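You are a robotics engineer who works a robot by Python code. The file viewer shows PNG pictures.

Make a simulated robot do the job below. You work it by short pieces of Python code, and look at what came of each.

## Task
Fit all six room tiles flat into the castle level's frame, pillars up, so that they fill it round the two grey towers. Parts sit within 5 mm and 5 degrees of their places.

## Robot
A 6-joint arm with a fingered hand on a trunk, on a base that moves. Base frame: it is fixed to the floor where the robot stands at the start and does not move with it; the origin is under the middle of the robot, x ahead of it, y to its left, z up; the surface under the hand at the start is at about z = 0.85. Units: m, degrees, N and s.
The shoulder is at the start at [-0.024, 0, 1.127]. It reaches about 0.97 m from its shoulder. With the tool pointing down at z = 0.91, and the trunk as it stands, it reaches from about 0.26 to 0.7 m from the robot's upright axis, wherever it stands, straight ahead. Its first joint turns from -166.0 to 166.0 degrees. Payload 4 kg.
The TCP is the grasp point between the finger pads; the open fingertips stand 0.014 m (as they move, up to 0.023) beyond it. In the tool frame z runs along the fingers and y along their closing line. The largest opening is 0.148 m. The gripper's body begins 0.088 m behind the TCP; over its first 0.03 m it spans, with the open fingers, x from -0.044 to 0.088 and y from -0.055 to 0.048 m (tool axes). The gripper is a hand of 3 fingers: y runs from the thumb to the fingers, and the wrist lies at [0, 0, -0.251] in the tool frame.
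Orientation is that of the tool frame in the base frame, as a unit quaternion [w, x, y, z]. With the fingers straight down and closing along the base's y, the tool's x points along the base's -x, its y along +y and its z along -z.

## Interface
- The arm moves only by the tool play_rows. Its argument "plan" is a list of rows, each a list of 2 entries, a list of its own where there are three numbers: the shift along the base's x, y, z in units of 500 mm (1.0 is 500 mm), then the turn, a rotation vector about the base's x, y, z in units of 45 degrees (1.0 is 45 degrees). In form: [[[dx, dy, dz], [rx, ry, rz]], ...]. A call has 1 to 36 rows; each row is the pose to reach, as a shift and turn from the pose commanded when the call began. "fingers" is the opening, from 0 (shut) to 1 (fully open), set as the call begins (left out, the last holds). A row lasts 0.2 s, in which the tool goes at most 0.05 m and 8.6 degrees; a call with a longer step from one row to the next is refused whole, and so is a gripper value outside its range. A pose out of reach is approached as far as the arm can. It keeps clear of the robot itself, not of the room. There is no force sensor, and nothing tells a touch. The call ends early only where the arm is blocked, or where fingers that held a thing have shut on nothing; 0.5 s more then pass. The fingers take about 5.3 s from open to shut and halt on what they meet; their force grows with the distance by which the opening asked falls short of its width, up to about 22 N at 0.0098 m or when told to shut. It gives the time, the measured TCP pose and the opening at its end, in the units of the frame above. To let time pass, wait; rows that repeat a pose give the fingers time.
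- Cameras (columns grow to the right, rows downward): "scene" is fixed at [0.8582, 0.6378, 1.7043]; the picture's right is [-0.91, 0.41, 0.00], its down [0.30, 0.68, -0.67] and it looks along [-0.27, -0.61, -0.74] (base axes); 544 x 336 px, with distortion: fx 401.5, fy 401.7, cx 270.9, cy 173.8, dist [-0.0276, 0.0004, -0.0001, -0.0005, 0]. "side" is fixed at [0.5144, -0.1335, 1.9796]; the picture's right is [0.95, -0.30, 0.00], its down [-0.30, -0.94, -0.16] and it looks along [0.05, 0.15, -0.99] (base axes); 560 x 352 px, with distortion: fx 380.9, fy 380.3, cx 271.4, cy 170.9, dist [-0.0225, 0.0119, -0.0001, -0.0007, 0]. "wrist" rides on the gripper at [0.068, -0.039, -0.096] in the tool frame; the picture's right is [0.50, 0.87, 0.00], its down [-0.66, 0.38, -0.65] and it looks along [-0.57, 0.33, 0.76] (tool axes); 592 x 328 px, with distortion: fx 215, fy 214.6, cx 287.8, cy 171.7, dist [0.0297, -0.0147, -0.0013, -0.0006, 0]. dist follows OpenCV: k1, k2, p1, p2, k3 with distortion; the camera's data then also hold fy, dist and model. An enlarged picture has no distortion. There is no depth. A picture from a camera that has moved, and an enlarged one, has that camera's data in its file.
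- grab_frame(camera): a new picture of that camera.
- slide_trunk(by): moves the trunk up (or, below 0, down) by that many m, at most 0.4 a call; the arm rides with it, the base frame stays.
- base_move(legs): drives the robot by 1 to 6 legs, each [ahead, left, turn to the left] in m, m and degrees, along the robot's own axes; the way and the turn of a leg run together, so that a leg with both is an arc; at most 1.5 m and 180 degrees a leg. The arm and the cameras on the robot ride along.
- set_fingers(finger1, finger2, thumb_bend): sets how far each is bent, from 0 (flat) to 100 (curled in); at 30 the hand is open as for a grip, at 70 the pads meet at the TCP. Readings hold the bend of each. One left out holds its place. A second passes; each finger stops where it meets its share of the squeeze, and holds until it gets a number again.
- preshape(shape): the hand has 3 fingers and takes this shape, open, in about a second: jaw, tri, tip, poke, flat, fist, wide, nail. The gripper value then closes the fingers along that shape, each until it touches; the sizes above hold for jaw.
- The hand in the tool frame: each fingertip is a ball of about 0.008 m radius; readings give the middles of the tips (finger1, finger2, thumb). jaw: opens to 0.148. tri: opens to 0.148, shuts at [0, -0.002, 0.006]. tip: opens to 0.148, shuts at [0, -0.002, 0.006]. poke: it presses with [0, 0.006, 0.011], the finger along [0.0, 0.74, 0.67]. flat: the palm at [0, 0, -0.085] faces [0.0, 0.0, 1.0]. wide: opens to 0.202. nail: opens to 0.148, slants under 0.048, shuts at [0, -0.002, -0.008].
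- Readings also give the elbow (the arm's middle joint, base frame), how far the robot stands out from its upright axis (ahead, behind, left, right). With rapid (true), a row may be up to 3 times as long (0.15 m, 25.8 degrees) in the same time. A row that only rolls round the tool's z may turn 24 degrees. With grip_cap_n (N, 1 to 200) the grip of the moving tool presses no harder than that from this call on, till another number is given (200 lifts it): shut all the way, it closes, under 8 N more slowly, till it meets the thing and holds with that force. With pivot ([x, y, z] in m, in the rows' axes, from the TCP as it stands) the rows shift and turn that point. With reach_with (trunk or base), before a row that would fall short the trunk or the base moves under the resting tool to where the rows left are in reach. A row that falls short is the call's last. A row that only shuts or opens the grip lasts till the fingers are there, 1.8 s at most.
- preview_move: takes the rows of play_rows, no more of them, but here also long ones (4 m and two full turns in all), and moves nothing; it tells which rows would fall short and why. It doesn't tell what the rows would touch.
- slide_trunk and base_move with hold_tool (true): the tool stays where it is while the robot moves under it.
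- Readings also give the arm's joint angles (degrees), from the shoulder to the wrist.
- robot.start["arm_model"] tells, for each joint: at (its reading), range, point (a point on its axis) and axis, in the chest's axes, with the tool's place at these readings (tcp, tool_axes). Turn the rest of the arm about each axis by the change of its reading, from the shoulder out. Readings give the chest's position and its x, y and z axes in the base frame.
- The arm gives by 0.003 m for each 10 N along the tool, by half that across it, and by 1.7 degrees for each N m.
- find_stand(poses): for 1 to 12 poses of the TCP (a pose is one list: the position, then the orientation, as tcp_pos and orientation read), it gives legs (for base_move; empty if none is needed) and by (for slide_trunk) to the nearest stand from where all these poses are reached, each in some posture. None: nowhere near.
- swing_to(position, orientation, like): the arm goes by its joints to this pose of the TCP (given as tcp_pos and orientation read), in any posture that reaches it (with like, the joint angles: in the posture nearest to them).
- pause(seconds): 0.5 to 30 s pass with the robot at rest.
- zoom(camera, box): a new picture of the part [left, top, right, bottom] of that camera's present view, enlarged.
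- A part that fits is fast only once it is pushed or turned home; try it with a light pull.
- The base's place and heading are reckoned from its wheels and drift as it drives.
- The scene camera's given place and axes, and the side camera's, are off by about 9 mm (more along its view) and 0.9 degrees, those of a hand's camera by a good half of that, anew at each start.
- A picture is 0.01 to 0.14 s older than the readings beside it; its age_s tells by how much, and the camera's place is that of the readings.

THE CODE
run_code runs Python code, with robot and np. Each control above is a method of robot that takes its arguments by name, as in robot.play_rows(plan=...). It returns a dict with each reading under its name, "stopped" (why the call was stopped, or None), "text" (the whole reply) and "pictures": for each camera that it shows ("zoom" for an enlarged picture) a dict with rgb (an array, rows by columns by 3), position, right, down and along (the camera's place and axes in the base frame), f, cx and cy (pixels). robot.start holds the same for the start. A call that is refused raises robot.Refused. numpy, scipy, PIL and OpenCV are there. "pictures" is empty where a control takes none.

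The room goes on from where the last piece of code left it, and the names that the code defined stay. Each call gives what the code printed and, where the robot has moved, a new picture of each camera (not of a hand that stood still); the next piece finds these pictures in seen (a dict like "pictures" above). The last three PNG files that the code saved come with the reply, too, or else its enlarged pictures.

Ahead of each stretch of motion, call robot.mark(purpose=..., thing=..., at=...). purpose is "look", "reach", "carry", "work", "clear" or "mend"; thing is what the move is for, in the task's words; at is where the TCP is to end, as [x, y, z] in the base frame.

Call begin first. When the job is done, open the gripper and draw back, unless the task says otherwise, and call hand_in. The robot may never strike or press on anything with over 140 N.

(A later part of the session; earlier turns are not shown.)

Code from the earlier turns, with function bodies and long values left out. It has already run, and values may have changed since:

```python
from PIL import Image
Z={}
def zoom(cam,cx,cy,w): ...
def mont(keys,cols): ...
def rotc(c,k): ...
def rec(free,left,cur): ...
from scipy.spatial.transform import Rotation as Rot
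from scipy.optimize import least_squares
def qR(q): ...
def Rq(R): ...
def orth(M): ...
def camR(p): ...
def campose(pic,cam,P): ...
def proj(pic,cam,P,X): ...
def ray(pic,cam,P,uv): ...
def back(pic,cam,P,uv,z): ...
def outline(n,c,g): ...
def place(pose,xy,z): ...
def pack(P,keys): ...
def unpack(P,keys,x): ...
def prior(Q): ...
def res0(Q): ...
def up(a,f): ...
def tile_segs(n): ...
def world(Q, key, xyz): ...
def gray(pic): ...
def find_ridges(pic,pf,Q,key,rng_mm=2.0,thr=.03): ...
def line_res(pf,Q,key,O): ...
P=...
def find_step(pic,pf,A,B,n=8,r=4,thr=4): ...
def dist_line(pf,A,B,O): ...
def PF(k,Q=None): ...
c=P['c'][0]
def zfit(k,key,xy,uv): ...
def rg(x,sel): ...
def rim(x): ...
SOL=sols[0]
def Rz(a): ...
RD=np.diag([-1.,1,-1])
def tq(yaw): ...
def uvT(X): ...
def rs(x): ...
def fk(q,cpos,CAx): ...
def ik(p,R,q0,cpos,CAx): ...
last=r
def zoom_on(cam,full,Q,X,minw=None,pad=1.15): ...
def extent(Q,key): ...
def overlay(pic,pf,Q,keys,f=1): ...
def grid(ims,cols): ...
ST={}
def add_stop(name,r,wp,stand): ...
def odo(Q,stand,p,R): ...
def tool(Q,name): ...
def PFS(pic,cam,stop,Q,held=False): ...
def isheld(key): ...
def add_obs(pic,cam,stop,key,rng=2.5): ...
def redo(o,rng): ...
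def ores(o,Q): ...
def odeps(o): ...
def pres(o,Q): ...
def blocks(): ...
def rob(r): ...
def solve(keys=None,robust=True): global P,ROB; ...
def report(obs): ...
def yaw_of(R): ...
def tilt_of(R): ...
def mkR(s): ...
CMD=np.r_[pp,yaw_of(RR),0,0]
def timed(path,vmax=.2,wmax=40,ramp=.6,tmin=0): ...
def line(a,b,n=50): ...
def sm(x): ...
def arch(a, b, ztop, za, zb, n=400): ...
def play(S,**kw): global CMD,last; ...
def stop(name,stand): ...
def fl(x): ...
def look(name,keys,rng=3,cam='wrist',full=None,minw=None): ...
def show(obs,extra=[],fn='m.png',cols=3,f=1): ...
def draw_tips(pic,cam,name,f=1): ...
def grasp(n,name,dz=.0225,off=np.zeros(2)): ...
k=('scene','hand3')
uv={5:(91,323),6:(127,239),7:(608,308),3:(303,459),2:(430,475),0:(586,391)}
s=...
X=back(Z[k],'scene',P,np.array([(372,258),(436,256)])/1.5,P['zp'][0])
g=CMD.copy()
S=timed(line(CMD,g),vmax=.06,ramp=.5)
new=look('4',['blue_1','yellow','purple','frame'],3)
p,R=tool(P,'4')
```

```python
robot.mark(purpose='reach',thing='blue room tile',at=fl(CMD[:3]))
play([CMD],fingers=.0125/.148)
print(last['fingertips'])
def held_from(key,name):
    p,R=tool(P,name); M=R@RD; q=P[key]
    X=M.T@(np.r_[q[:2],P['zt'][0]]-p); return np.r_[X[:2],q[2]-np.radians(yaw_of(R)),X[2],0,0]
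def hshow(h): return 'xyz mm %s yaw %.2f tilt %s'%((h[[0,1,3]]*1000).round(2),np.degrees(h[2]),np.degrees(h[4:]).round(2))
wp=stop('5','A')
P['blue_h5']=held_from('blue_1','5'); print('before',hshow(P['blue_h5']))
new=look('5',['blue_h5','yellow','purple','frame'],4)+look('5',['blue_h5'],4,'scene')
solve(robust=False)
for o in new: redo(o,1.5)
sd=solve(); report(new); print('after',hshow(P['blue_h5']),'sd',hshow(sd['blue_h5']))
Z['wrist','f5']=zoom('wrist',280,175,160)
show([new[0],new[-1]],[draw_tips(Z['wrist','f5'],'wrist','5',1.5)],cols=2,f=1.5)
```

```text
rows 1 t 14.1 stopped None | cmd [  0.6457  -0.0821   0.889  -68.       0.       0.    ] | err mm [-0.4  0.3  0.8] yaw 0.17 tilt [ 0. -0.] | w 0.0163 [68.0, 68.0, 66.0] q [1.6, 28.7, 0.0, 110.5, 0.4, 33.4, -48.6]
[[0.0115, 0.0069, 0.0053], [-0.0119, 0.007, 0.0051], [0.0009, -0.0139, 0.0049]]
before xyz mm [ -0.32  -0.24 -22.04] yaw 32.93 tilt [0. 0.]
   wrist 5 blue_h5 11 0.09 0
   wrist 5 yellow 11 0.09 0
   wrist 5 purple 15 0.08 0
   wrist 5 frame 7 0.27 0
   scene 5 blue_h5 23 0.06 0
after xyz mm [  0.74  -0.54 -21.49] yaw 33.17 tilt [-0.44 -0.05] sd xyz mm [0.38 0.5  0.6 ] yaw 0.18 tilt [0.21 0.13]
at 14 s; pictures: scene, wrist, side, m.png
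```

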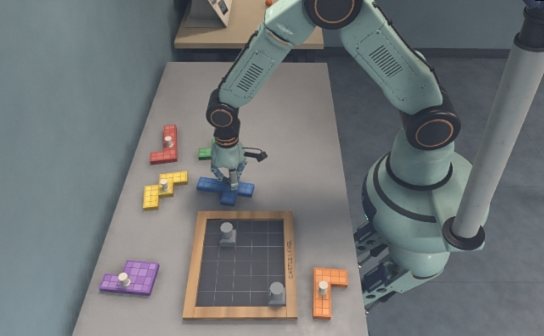

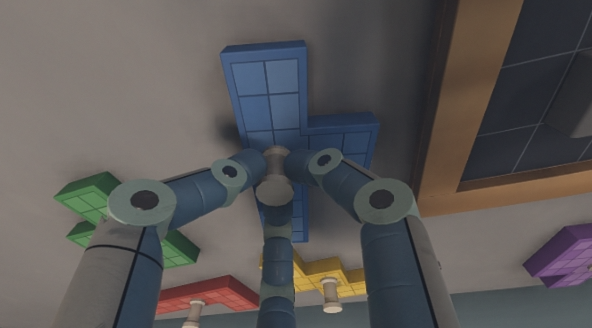

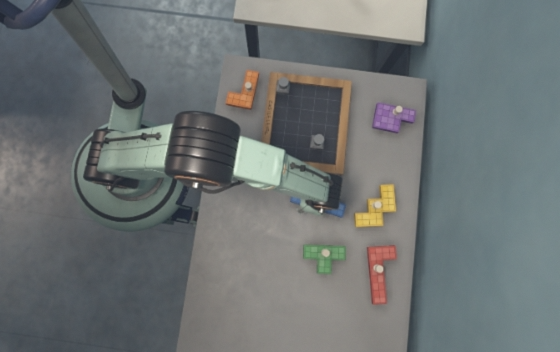

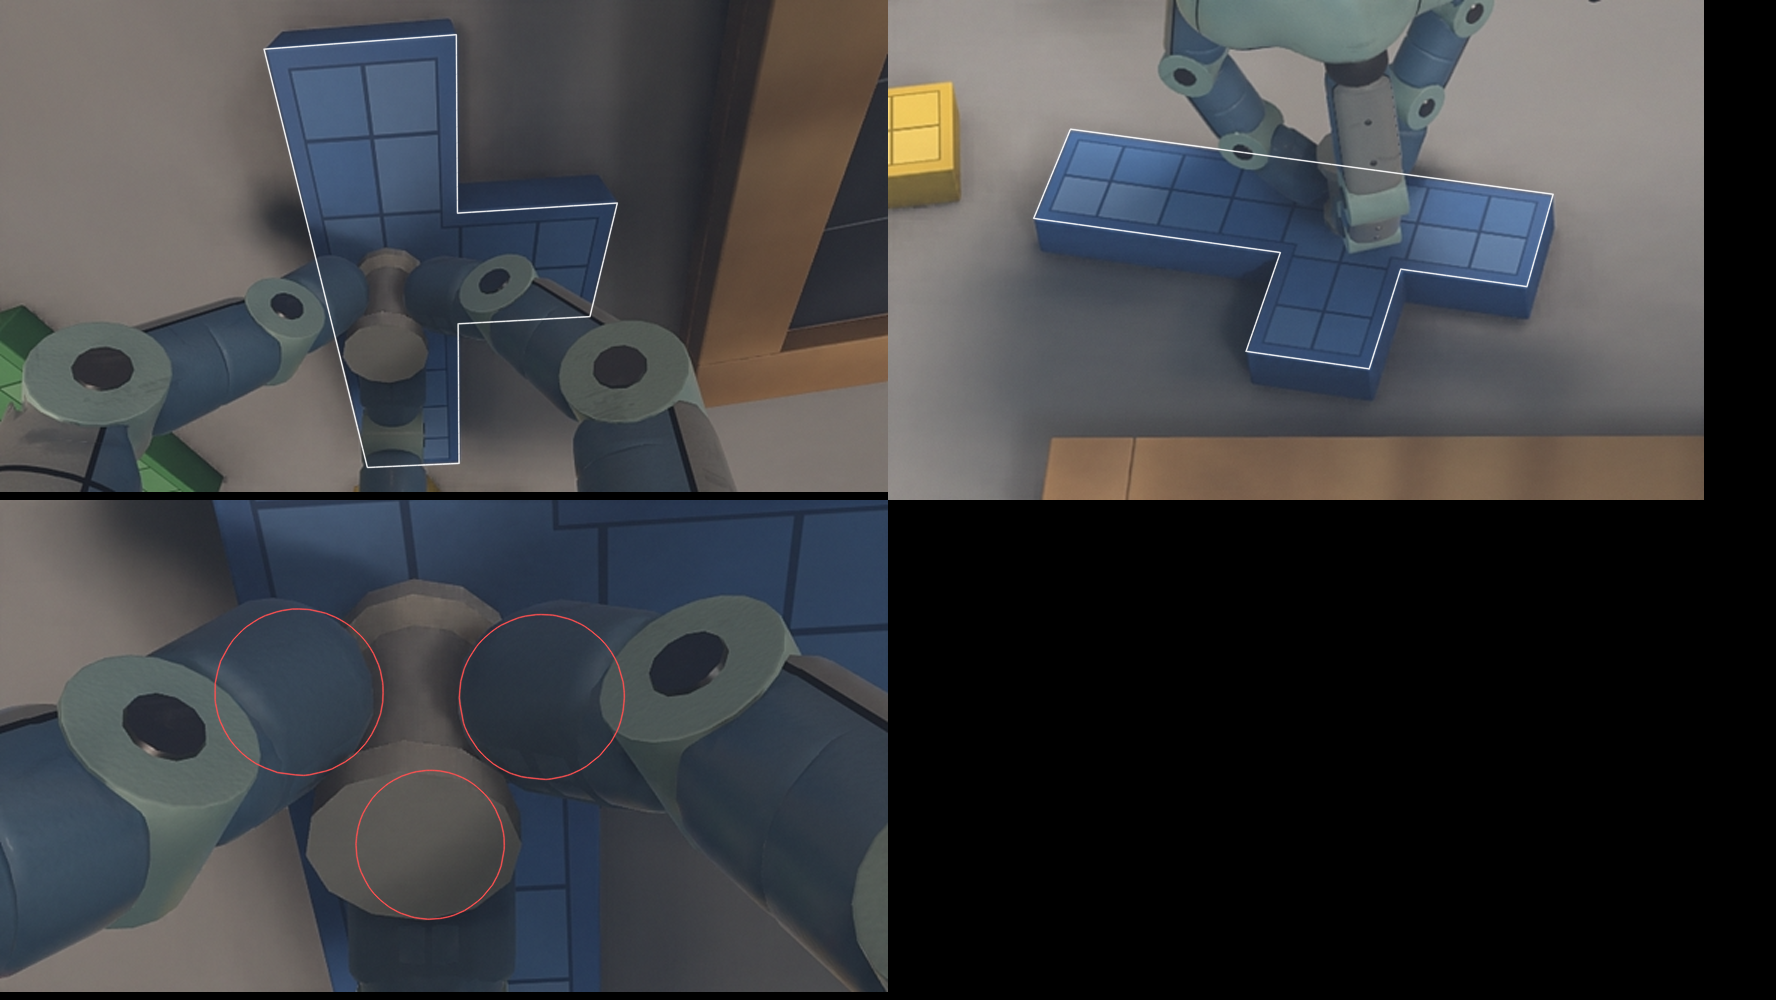

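```python
def target(n,bias=(0,0),key='frame'):
    o,k=SOL[n]; X=world(P,key,(np.array(o)+.5)*P['c'][0]+np.array(bias)*.001)[0]; return np.r_[X[:2],P[key][2]+k*np.pi/2]
robot.mark(purpose='carry',thing='blue room tile',at=fl([*target('blue')[:2],.897]))
g=CMD.copy(); g[2]+=.02
play(timed(line(CMD,g),vmax=.04,ramp=.4)); print(last['fingertips'])
def measure_held(n,name,prev,others,stand='A',cams=('scene',),rng=4):
    stop(name,stand); key=n+'_h'+name; P[key]=np.array(prev)
    new=look(name,[key],rng)
    for cam in cams: new+=look(name,[key],rng,cam)
    nh=len(new); new+=look(name,others,3)
    solve([key,'T'+name],robust=False)
    for o in new: redo(o,2.5)
    solve([key,'T'+name])
    for o in new: redo(o,1.2)
    sd=solve(); report(new); print('held',hshow(P[key]),'| sd',hshow(sd[key]))
    p,R=tool(P,name); print('tool-cmd mm',((p-CMD[:3])*1000).round(2),'yaw',round((yaw_of(R)-CMD[3]+180)%360-180,2),'tilt',tilt_of(R).round(2))
    return key,new
key,new=measure_held('blue','6',P['blue_h5'],['yellow','purple','frame','green'])
show(new)
```

```text
rows 5 t 15.6 stopped None | cmd [  0.6457  -0.0821   0.909  -68.       0.       0.    ] | err mm [-0.4  0.3 -1.8] yaw 0.17 tilt [ 0. -0.] | w 0.0147 [68.0, 67.0, 66.0] q [1.6, 26.4, 0.0, 110.3, 0.4, 36.0, -48.6]
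[[0.0111, 0.0064, 0.0049], [-0.0119, 0.007, 0.0051], [0.0009, -0.0139, 0.0049]]
   wrist 6 blue_h6 11 0.08 0
   scene 6 blue_h6 23 0.07 0
   wrist 6 yellow 11 0.09 0
   wrist 6 purple 19 0.09 0
   wrist 6 frame 8 0.19 0
   wrist 6 green 6 0.18 0
held xyz mm [  0.43  -0.82 -21.74] yaw 32.57 tilt [-1.28  1.12] | sd xyz mm [0.38 0.5  0.6 ] yaw 0.18 tilt [0.2  0.12]
tool-cmd mm [-0.36  0.26 -0.16] yaw 0.11 tilt [0.02 0.06]
at 16 s; pictures: scene, wrist, side, m.png
```

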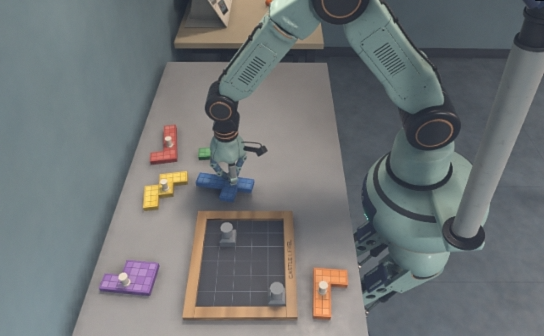

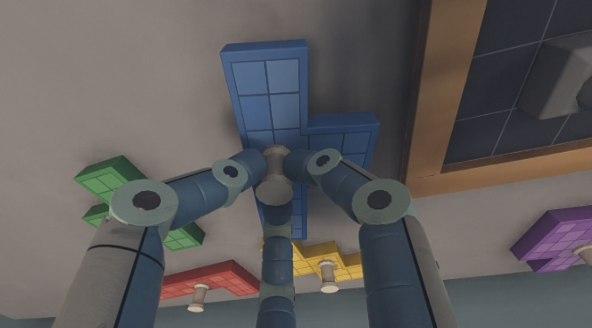

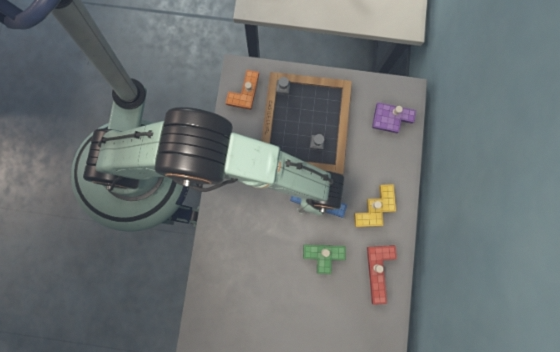

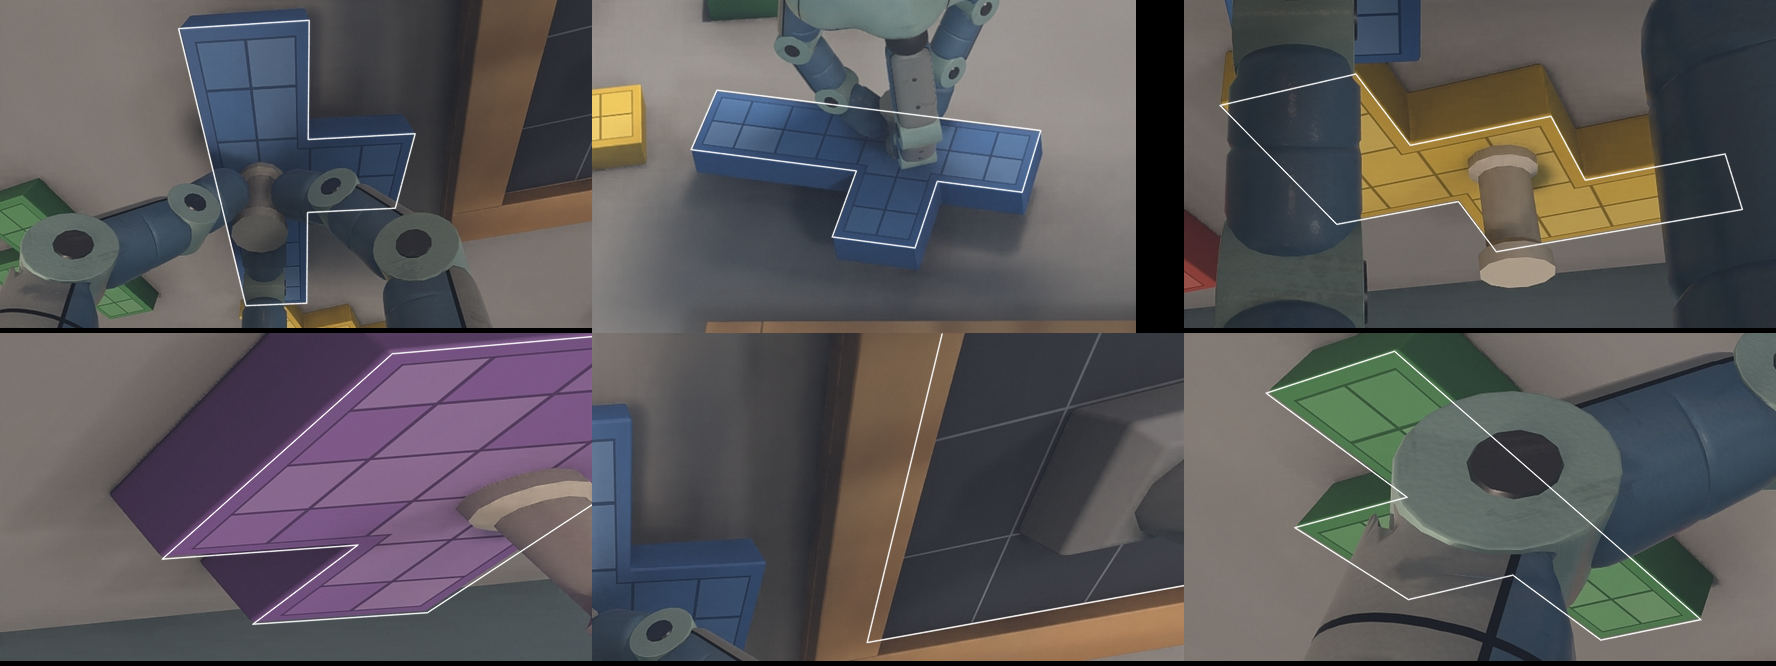

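```python
TH=.015
def hR(h): return (Rot.from_rotvec([h[4],h[5],0])*Rot.from_rotvec([0,0,h[2]])).as_matrix()
def state_of(p,R,yaw_near):
    z=-R[:,2]; ax=np.cross([0,0,1],z); sn=np.linalg.norm(ax); rv=ax/sn*np.arcsin(sn) if sn>1e-9 else np.zeros(3)
    y=yaw_of(Rot.from_rotvec(-rv).as_matrix()@R); y=yaw_near+(y-yaw_near+180)%360-180
    return np.r_[p,y,np.degrees(rv[:2])]
def tool_for(h,tg,gap,yaw_near):
    M=Rz(tg[2])@hR(h).T; p=np.r_[tg[:2],P['zf'][0]+TH+gap]-M@h[[0,1,3]]
    return state_of(p,M@RD,yaw_near)
def tile_world(key,name):
    p,R=tool(P,name); M=R@RD; h=P[key]; return p+M@h[[0,1,3]],M@hR(h)
def tile_err(n,key,name,fk_='frame'):
    X,M=tile_world(key,name); tg=target(n,key=fk_); s=state_of(X,M@RD,np.degrees(tg[2])); F=Rz(-P[fk_][2])
    print('tile off place: uv mm',(F@np.r_[X[:2]-tg[:2],0]*1000)[:2].round(2),'yaw',round(s[3]-np.degrees(tg[2]),2),'tilt uv',(F@np.r_[s[4:],0])[:2].round(2),'over floor mm',round((X[2]-TH-P['zf'][0])*1000,2))
g=tool_for(P[key],target('blue'),.022,CMD[3]); print(g)
play(timed(arch(CMD,g,.968,.915,.955),vmax=.15,ramp=.7))
key,new=measure_held('blue','7',P[key],['frame','yellow','purple','green','red'])
tile_err('blue',key,'7')
show(new)
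```

```text
[  0.6623   0.0565   0.9189 -56.6204  -0.2312  -1.6898]
rows 11 t 18.3 stopped None | cmd [  0.6623   0.0565   0.9189 -56.6204  -0.2312  -1.6898] | err mm [ 0.2 -1.2  0.3] yaw 0.16 tilt [-0.3  -1.53] | w 0.0146 [68.0, 67.0, 66.0] q [-15.9, 22.0, 0.0, 116.9, -4.0, 32.4, -39.1]
   wrist 7 blue_h7 10 0.16 0
   scene 7 blue_h7 20 0.15 0
   wrist 7 frame 57 0.07 0
   wrist 7 yellow 20 0.1 0
   wrist 7 purple 0  0
   wrist 7 green 7 0.11 0
   wrist 7 red 8 0.07 0
held xyz mm [  0.06  -1.36 -21.34] yaw 32.35 tilt [-2.86  1.21] | sd xyz mm [0.37 0.49 0.6 ] yaw 0.16 tilt [0.21 0.13]
tool-cmd mm [-0.27 -1.05  0.51] yaw 0.15 tilt [-0.35 -1.55]
tile off place: uv mm [-0.54 -1.41] yaw -0.06 tilt uv [-1.45  1.  ] over floor mm 22.92
at 18 s; pictures: scene, wrist, side, m.png
```

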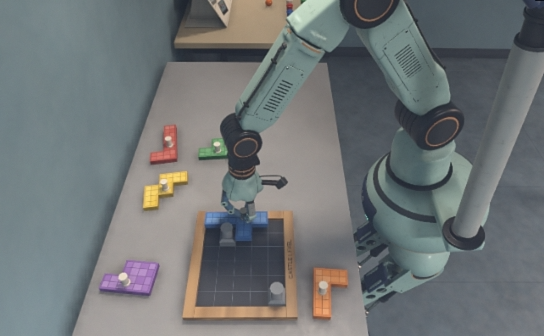

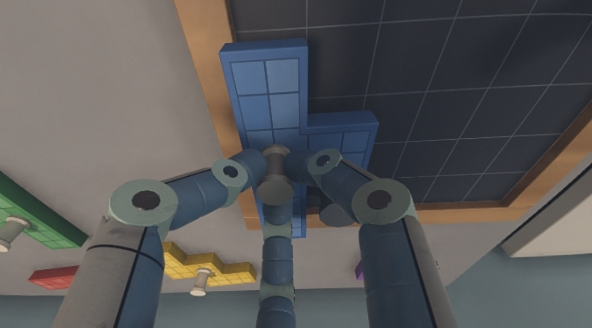

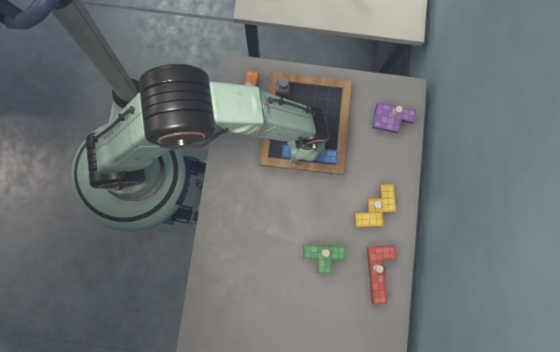

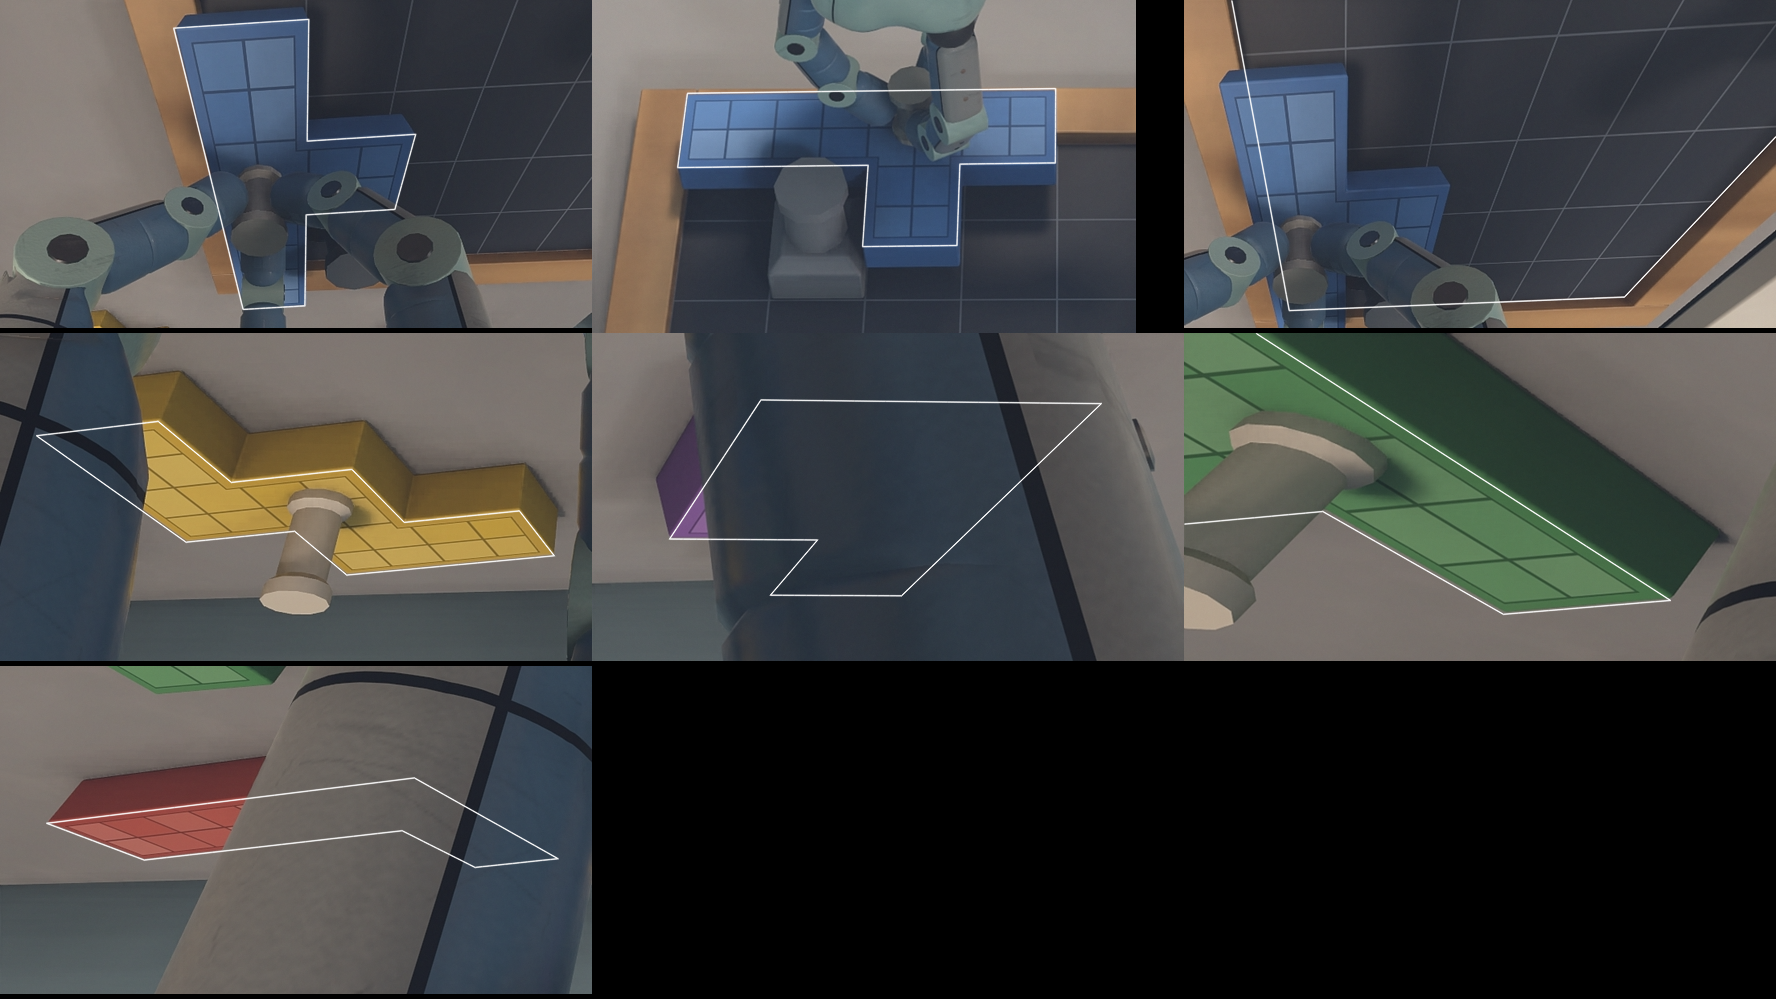

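```python
def lower(n,key,name,bias=(0,0),dyaw=0,gap=0.,fk_='frame',frac=.35):
    p,R=tool(P,name); cur=state_of(p,R,CMD[3]); tg=target(n,bias,fk_); tg[2]+=np.radians(dyaw)
    g=CMD+tool_for(P[key],tg,gap,CMD[3])-cur
    t=np.linspace(0,1,100); path=CMD+(g-CMD)*np.sin(np.clip(t/frac,0,1)*np.pi/2)[:,None]; path[:,2]=CMD[2]+(g[2]-CMD[2])*t
    play(timed(path,vmax=.025,wmax=10,ramp=.4))
lower('blue',key,'7',bias=(0,.3))
key,new=measure_held('blue','8',P[key],['frame','yellow','green','red'])
tile_err('blue',key,'8')
show(new[:3])
```

```text
rows 7 t 19.8 stopped None | cmd [  0.6629   0.0575   0.896  -56.5741   0.686   -3.1912] | err mm [-0.6  0.2  1.9] yaw -0.04 tilt [ 0.63 -2.94] | w 0.0146 [68.0, 67.0, 66.0] q [-15.3, 24.2, 0.0, 118.3, -1.9, 27.4, -41.4]
   wrist 8 blue_h8 11 0.18 0
   scene 8 blue_h8 18 0.11 0
   wrist 8 frame 54 0.07 0
   wrist 8 yellow 18 0.09 0
   wrist 8 green 6 0.11 0
   wrist 8 red 11 0.15 0
held xyz mm [  0.17  -1.37 -20.95] yaw 32.18 tilt [-3.25  1.36] | sd xyz mm [0.37 0.49 0.59] yaw 0.14 tilt [0.21 0.14]
tool-cmd mm [-0.08 -0.77  1.5 ] yaw 0.07 tilt [ 0.59 -3.03]
tile off place: uv mm [0.26 0.53] yaw -0.26 tilt uv [-0.23  0.37] over floor mm 1.37
at 20 s; pictures: scene, wrist, side, m.png
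```

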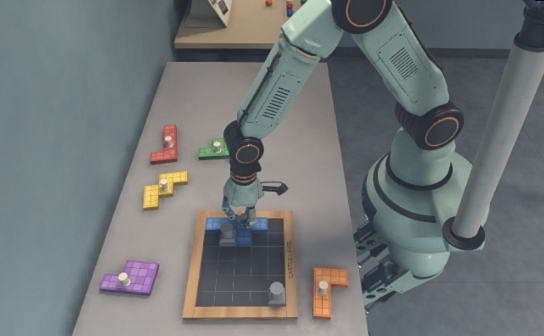

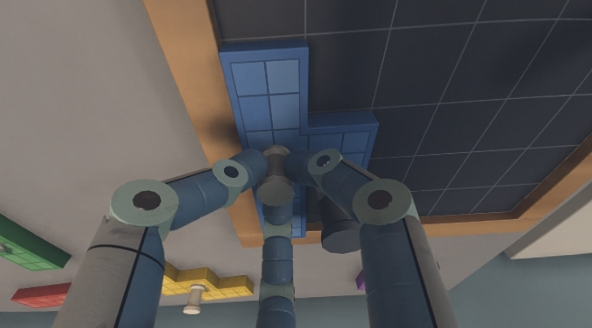

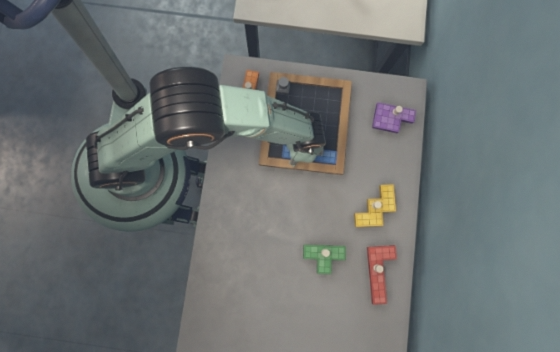

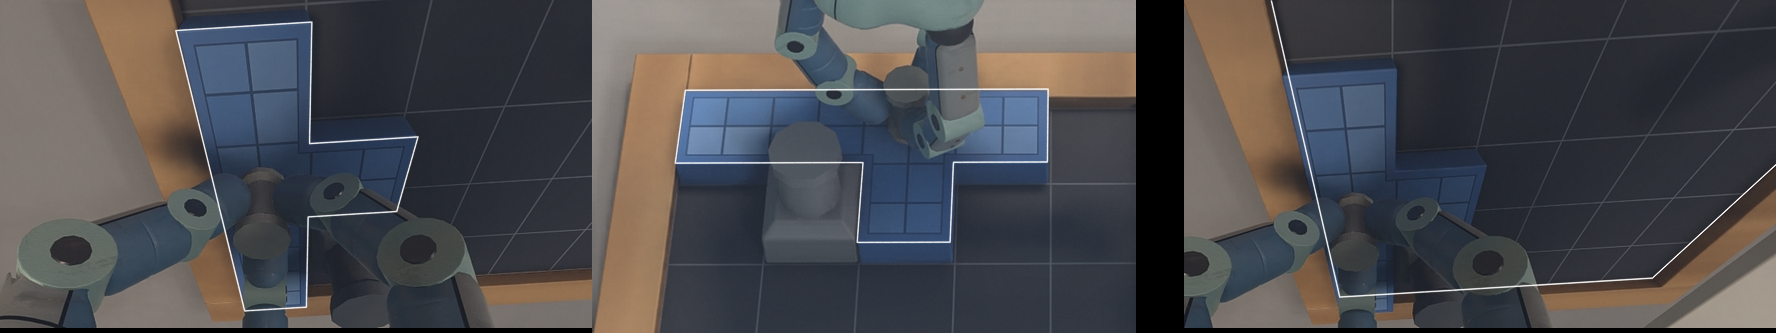

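```python
def go_next(prev,n,yaw,key=None,ztop=.965):
    g=np.r_[P[key or n][:2]+[.0004,.0002],P['zt'][0]+.0215,yaw,0,0]
    S=np.r_[[CMD]*3,timed(arch(CMD,g,ztop,.935,.92),vmax=.18,ramp=.7)]
    i=int(np.argmax(S[:,2]>.93))+1
    robot.mark(purpose='clear',thing=prev+' room tile',at=fl(S[i-1,:3]))
    play([CMD],fingers=.27)
    robot.mark(purpose='reach',thing=n+' room tile',at=fl(g[:3]))
    play(S[3:])
def placed_pose(n,cams=('scene','side'),tag='p',name='0',rng=3):
    tg=target(n); key=n+'_'+tag; P[key]=np.r_[tg,P['zf'][0]+TH,0,0]; new=[]
    for cam in cams: new+=look(name,[key],rng,cam)
    solve([key],robust=False)
    for o in new: redo(o,1.2)
    sd=solve([key]); h=P[key]; F=Rz(-P['frame'][2])
    print(n,'placed: uv mm',(F@np.r_[h[:2]-tg[:2],0]*1000)[:2].round(2),'yaw',np.degrees(h[2]-tg[2]).round(2),'top over floor',((h[3]-P['zf'][0])*1000).round(2),'tilt',np.degrees(h[4:]).round(2),[len(o['O']) for o in new],'sd z',(sd[key][3]*1000).round(2))
    return new
def check_pick(key,name,others,stand='A'):
    stop(name,stand); new=look(name,[key]+others,3)
    solve(['T'+name]+(['odo'+stand] if stand!='A' else []),robust=False)
    for o in new: redo(o,1.5)
    solve(); report(new); p,R=tool(P,name)
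    print('pillar in tool axes mm',(R.T@(np.r_[P[key][:2],P['zt'][0]]-p)*1000).round(2),'tool-cmd',((p-CMD[:3])*1000).round(2)); return new
go_next('blue','green',-42)
new=check_pick('green','9',['yellow','red','frame','purple'])
new+=placed_pose('blue')
show(new)
```

```text
rows 1 t 21.0 stopped None | cmd [  0.6629   0.0575   0.896  -56.5741   0.686   -3.1912] | err mm [ 0.3 -0.1  0.6] yaw -0.04 tilt [ 0.63 -2.94] | w 0.0407 [59.0, 59.0, 59.0] q [-15.3, 24.4, 0.0, 118.3, -1.9, 27.3, -41.4]
rows 15 t 24.5 stopped None | cmd [  0.6354  -0.2331   0.8889 -42.       0.       0.    ] | err mm [ 0.8 -0.1  0.6] yaw 0.06 tilt [ 0.07 -0.15] | w 0.0407 [59.0, 59.0, 59.0] q [16.5, 36.9, 0.0, 93.5, 3.4, 42.4, -91.6]
   wrist 9 green 8 0.16 0
   wrist 9 yellow 16 0.09 0
   wrist 9 red 16 0.11 0
   wrist 9 purple 25 0.05 0
pillar in tool axes mm [ 1.06 -0.78 23.4 ] tool-cmd [ 1.1  -0.27  1.89]
blue placed: uv mm [0.24 0.53] yaw -0.06 top over floor 16.28 tilt [ 0.17 -0.05] [21, 24] sd z 0.12
at 24 s; pictures: scene, wrist, side, m.png
```

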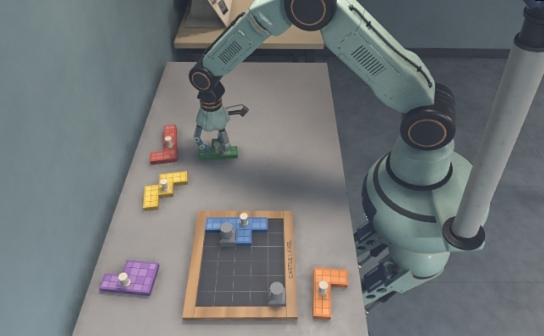

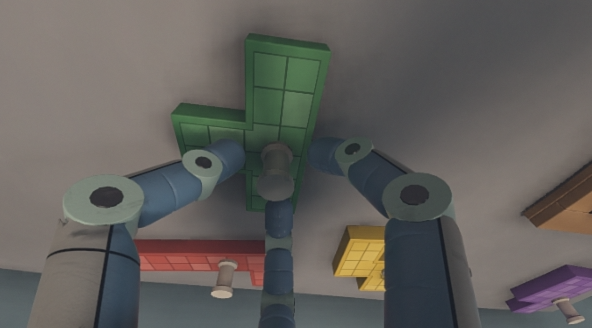

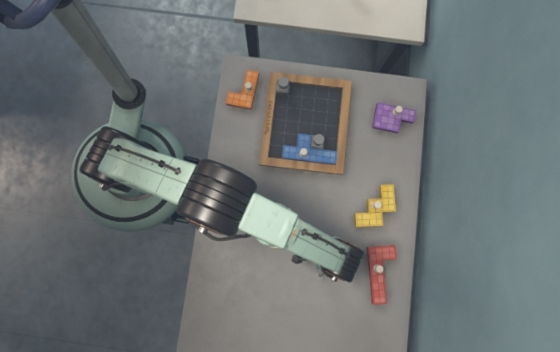

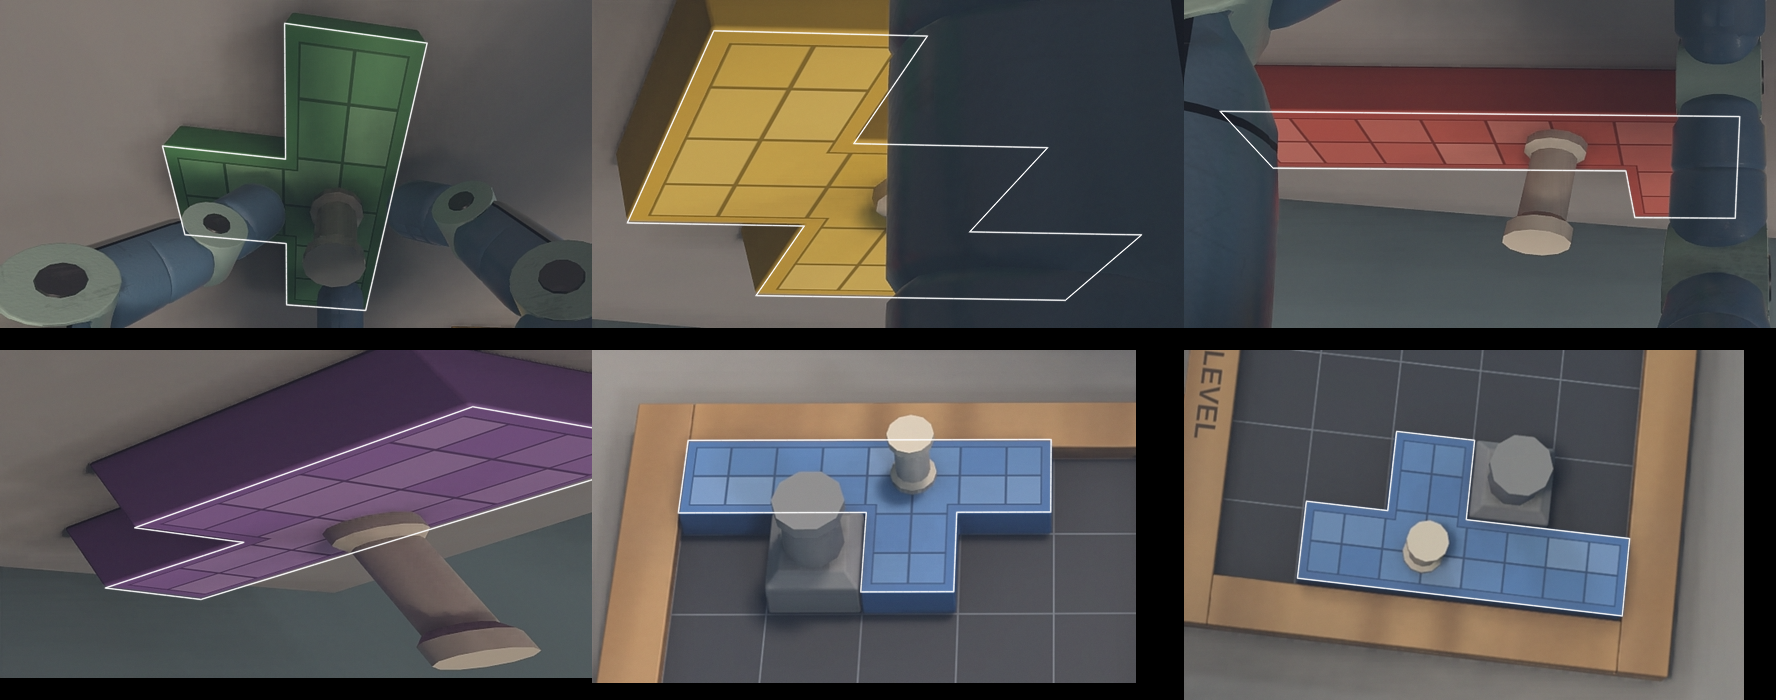

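```python
TH=.0162
def grip(n,name,key=None):
    key=key or n; p,R=tool(P,name); g=CMD.copy(); g[:2]+=P[key][:2]-p[:2]; g[2]+=P['zt'][0]+.022-p[2]
    robot.mark(purpose='reach',thing=n+' room tile',at=fl(g[:3]))
    play([g]*6 if np.linalg.norm(g[:3]-CMD[:3])>.0008 else [CMD],fingers=.0125/.148); print(last['fingertips'])
    T=np.array(last['fingertips']); ok=.0128<last['grip_width']<.02 and np.all(abs(np.hypot(T[:,0],T[:,1])-.014)<.003)
    return ok,np.r_[.0003,-.0005,P[key][2]-np.radians(yaw_of(R)),-.0217,0,0]
def carry(n,h,turn,gap=.026,fk_='frame',za=.905):
    g=tool_for(h,target(n,key=fk_),gap,CMD[3]+turn)
    robot.mark(purpose='carry',thing=n+' room tile',at=fl([*g[:2],g[2]-gap]))
    play(timed(arch(CMD,g,.972,za,.958),vmax=.17,ramp=.7))
ok,h=grip('green','9')
if ok:
    carry('green',h,-95)
    key,new=measure_held('green','10',h,['frame','yellow','red','blue_p'],cams=('scene','side'))
    tile_err('green',key,'10'); show(new)
```

```text
rows 6 t 26.1 stopped None | cmd [  0.6342  -0.233    0.8875 -42.       0.       0.    ] | err mm [ 2.2 -0.1  1.1] yaw 0.06 tilt [ 0.11 -0.04] | w 0.0164 [69.0, 68.0, 66.0] q [16.7, 36.9, 0.0, 93.8, 3.4, 42.1, -91.8]
[[0.01, 0.0059, 0.0037], [-0.0112, 0.006, 0.0036], [0.0004, -0.0143, 0.0051]]
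rows 18 t 30.2 stopped None | cmd [   0.7686    0.0962    0.9241 -136.5638    0.        0.    ] | err mm [-0.1  0.4 -2.2] yaw 0.1 tilt [0.11 0.04] | w 0.0159 [68.0, 68.0, 66.0] q [-21.9, 33.9, 0.0, 93.1, -3.7, 46.2, 46.2]
   wrist 10 green_h10 9 0.16 0
   scene 10 green_h10 10 0.1 0
   side 10 green_h10 9 0.13 0
   wrist 10 frame 34 0.1 1
   wrist 10 yellow 9 0.06 0
   wrist 10 red 16 0.14 0
   wrist 10 blue_p 3 0.29 0
held xyz mm [  0.92  -0.51 -21.85] yaw 22.44 tilt [0.45 0.4 ] | sd xyz mm [0.32 0.37 0.59] yaw 0.13 tilt [0.27 0.21]
tool-cmd mm [-0.08  0.73 -1.56] yaw 0.09 tilt [0.08 0.09]
tile off place: uv mm [-0.66  0.27] yaw -0.03 tilt uv [ 0.24 -0.46] over floor mm 24.36
at 30 s; pictures: scene, wrist, side, m.png
```

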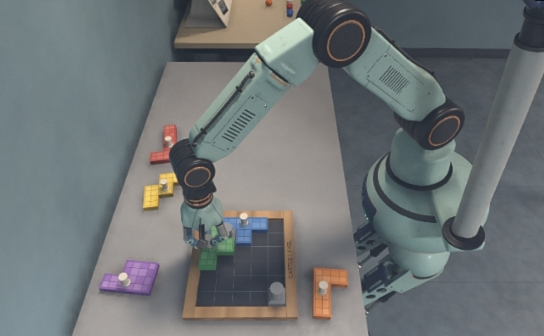

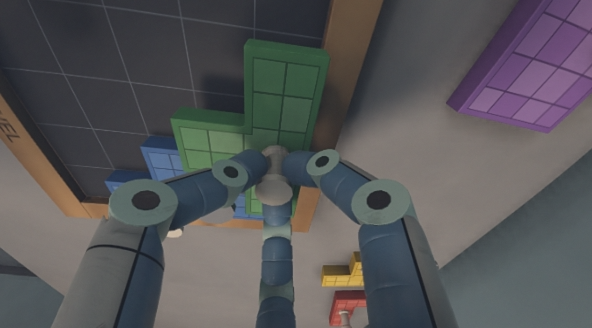

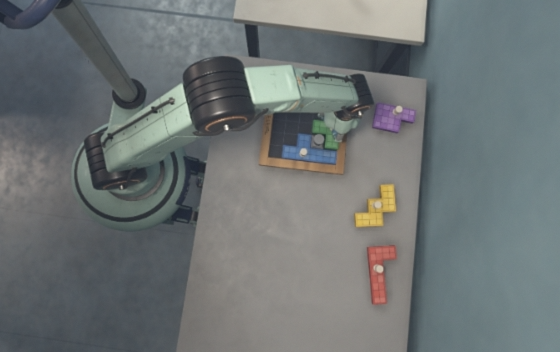

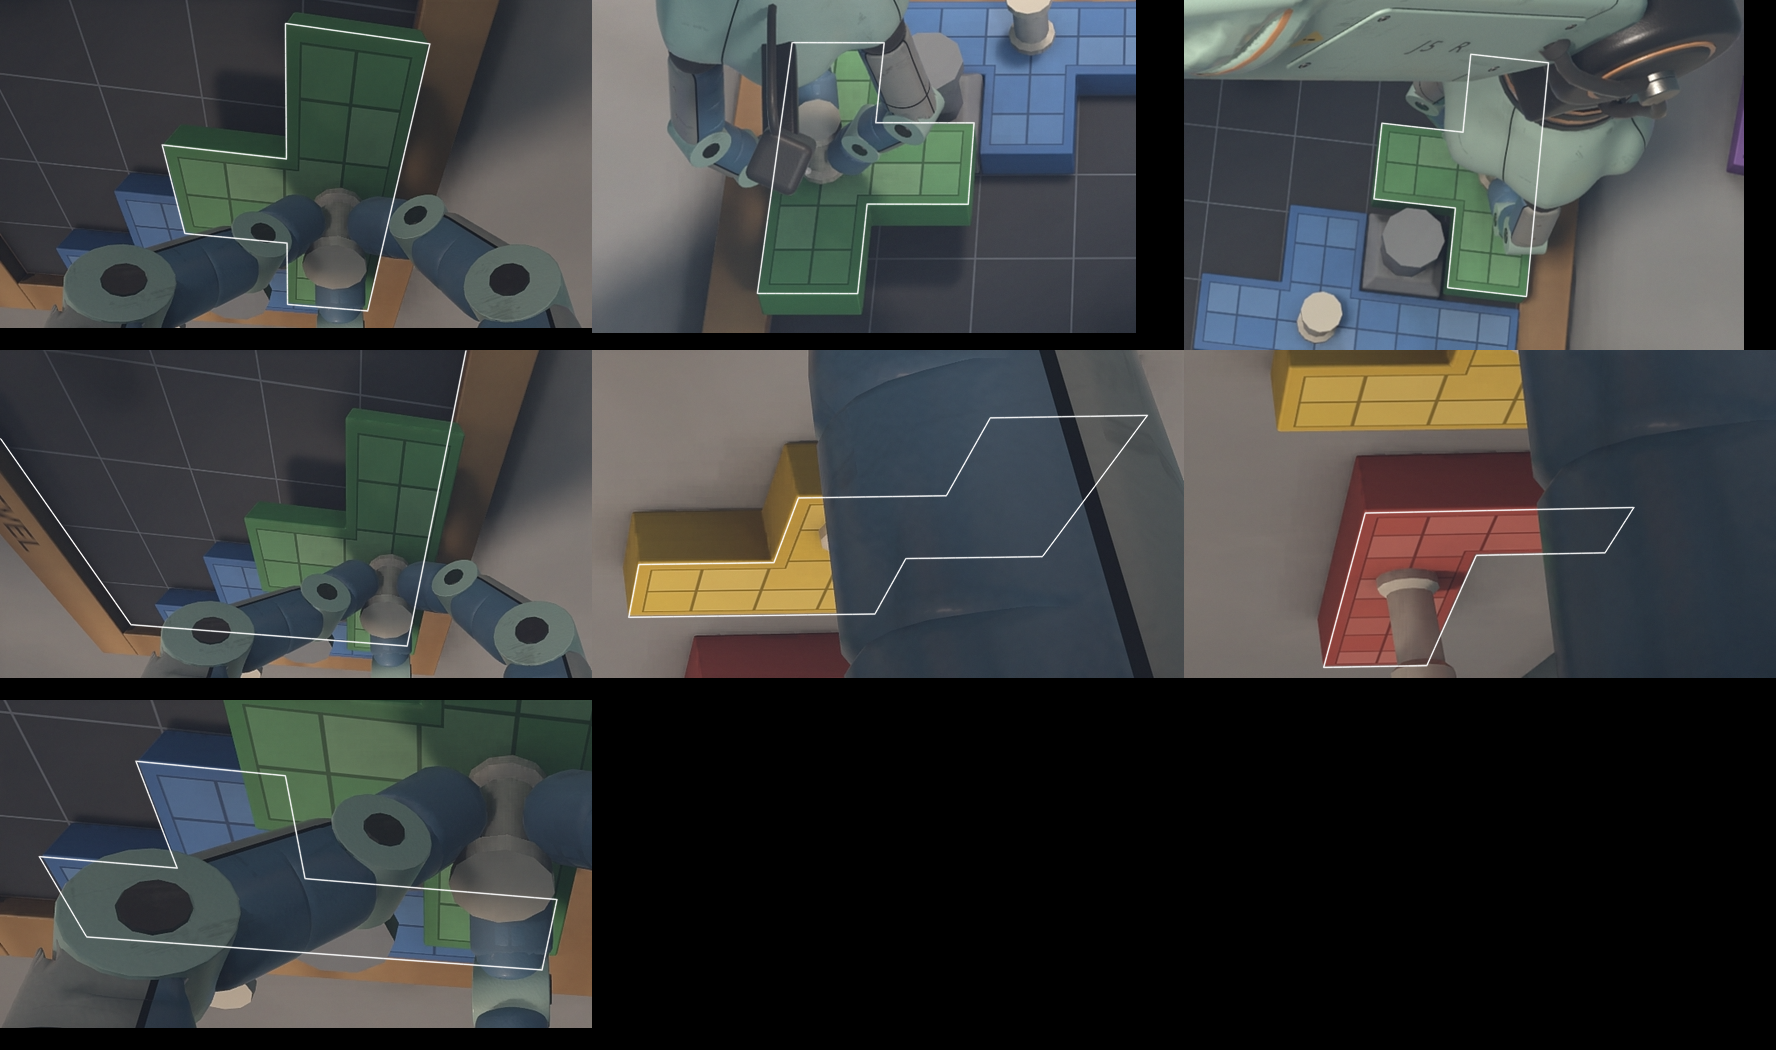

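```python
lower('green',key,'10',bias=(0,.3))
key,new=measure_held('green','11',P[key],['frame','yellow','red','blue_p'],cams=('scene','side'))
tile_err('green',key,'11'); show(new[:3])
```

```text
rows 7 t 31.7 stopped None | cmd [   0.7694    0.096     0.8997 -136.5337   -0.0329    0.513 ] | err mm [-0.6  0.5 -1.3] yaw -0.03 tilt [0.   0.62] | w 0.0165 [69.0, 68.0, 66.0] q [-21.7, 36.4, 0.0, 92.9, -4.0, 44.4, 46.3]
   wrist 11 green_h11 10 0.08 0
   scene 11 green_h11 9 0.08 0
   side 11 green_h11 9 0.13 0
   wrist 11 frame 33 0.14 3
   wrist 11 yellow 9 0.07 0
   wrist 11 red 9 0.12 0
   wrist 11 blue_p 5 0.3 0
held xyz mm [  0.83  -0.35 -21.53] yaw 22.19 tilt [1.31 0.75] | sd xyz mm [0.3  0.33 0.59] yaw 0.13 tilt [0.26 0.21]
tool-cmd mm [-0.5  -0.14 -0.1 ] yaw 0.03 tilt [-0.06  0.54]
tile off place: uv mm [ 0.09 -0.92] yaw -0.31 tilt uv [-0.09 -1.02] over floor mm 1.73
at 32 s; pictures: scene, wrist, side, m.png
```

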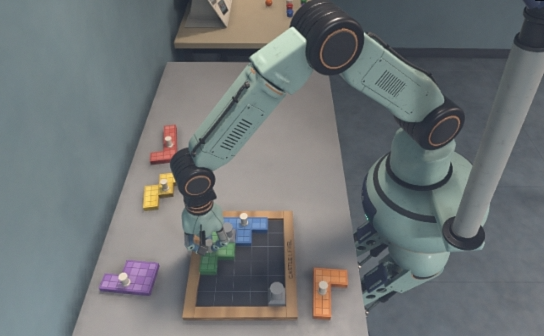

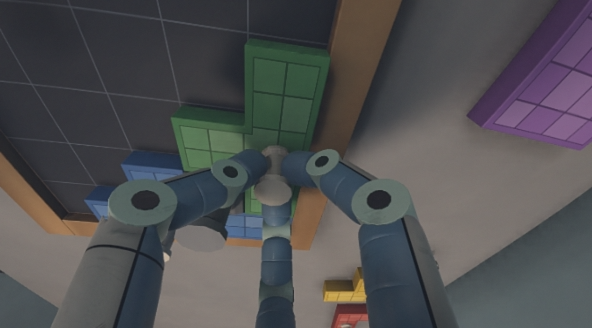

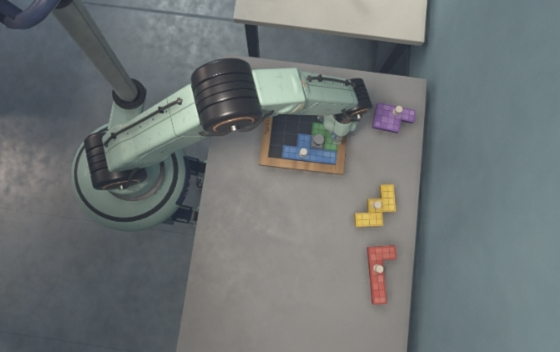

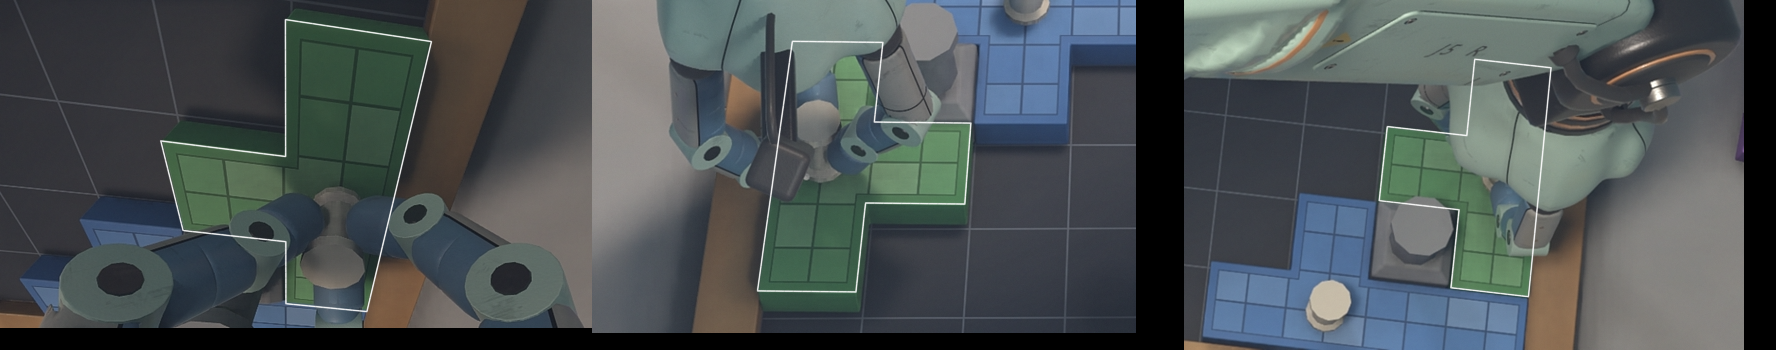

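```python
def release(prev,down=0):
    robot.mark(purpose='clear',thing=prev+' room tile',at=fl([*CMD[:2],.935]))
    g=CMD.copy(); g[2]-=down
    play([g]*4 if down else [CMD],fingers=.27)
def go_pick(n,yaw,key=None,ztop=.965):
    g=np.r_[P[key or n][:2],P['zt'][0]+.0218,yaw,0,0]
    robot.mark(purpose='reach',thing=n+' room tile',at=fl(g[:3]))
    play(timed(arch(CMD,g,ztop,.935,.92),vmax=.18,ramp=.8))
release('green',.0015); go_pick('yellow',-121)
new=check_pick('yellow','12',['red','frame','purple'])
new+=placed_pose('green')+placed_pose('blue',tag='q')
show(new)
```

```text
rows 4 t 32.8 stopped None | cmd [   0.7694    0.096     0.8982 -136.5337   -0.0329    0.513 ] | err mm [-0.   0.3 -0.9] yaw -0.03 tilt [0.   0.62] | w 0.0407 [60.0, 60.0, 59.0] q [-21.8, 36.6, 0.0, 92.9, -4.0, 44.2, 46.4]
rows 14 t 35.8 stopped None | cmd [   0.8176   -0.1499    0.8892 -121.        0.        0.    ] | err mm [ 1.2 -1.4  2. ] yaw -0.08 tilt [ 0.06 -0.1 ] | w 0.0414 [59.0, 59.0, 59.0] q [0.4, 52.0, 0.0, 61.2, 0.1, 59.2, 6.0]
   wrist 12 yellow 12 0.07 0
   wrist 12 red 13 0.18 0
pillar in tool axes mm [ 0.7  -1.48 23.72] tool-cmd [ 0.82 -1.5   1.89]
green placed: uv mm [-0.16 -0.  ] yaw 0.2 top over floor 16.19 tilt [0.11 0.  ] [17, 18] sd z 0.1
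blue placed: uv mm [0.19 0.38] yaw -0.19 top over floor 16.23 tilt [ 0.21 -0.09] [21, 15] sd z 0.14
at 36 s; pictures: scene, wrist, side, m.png
```

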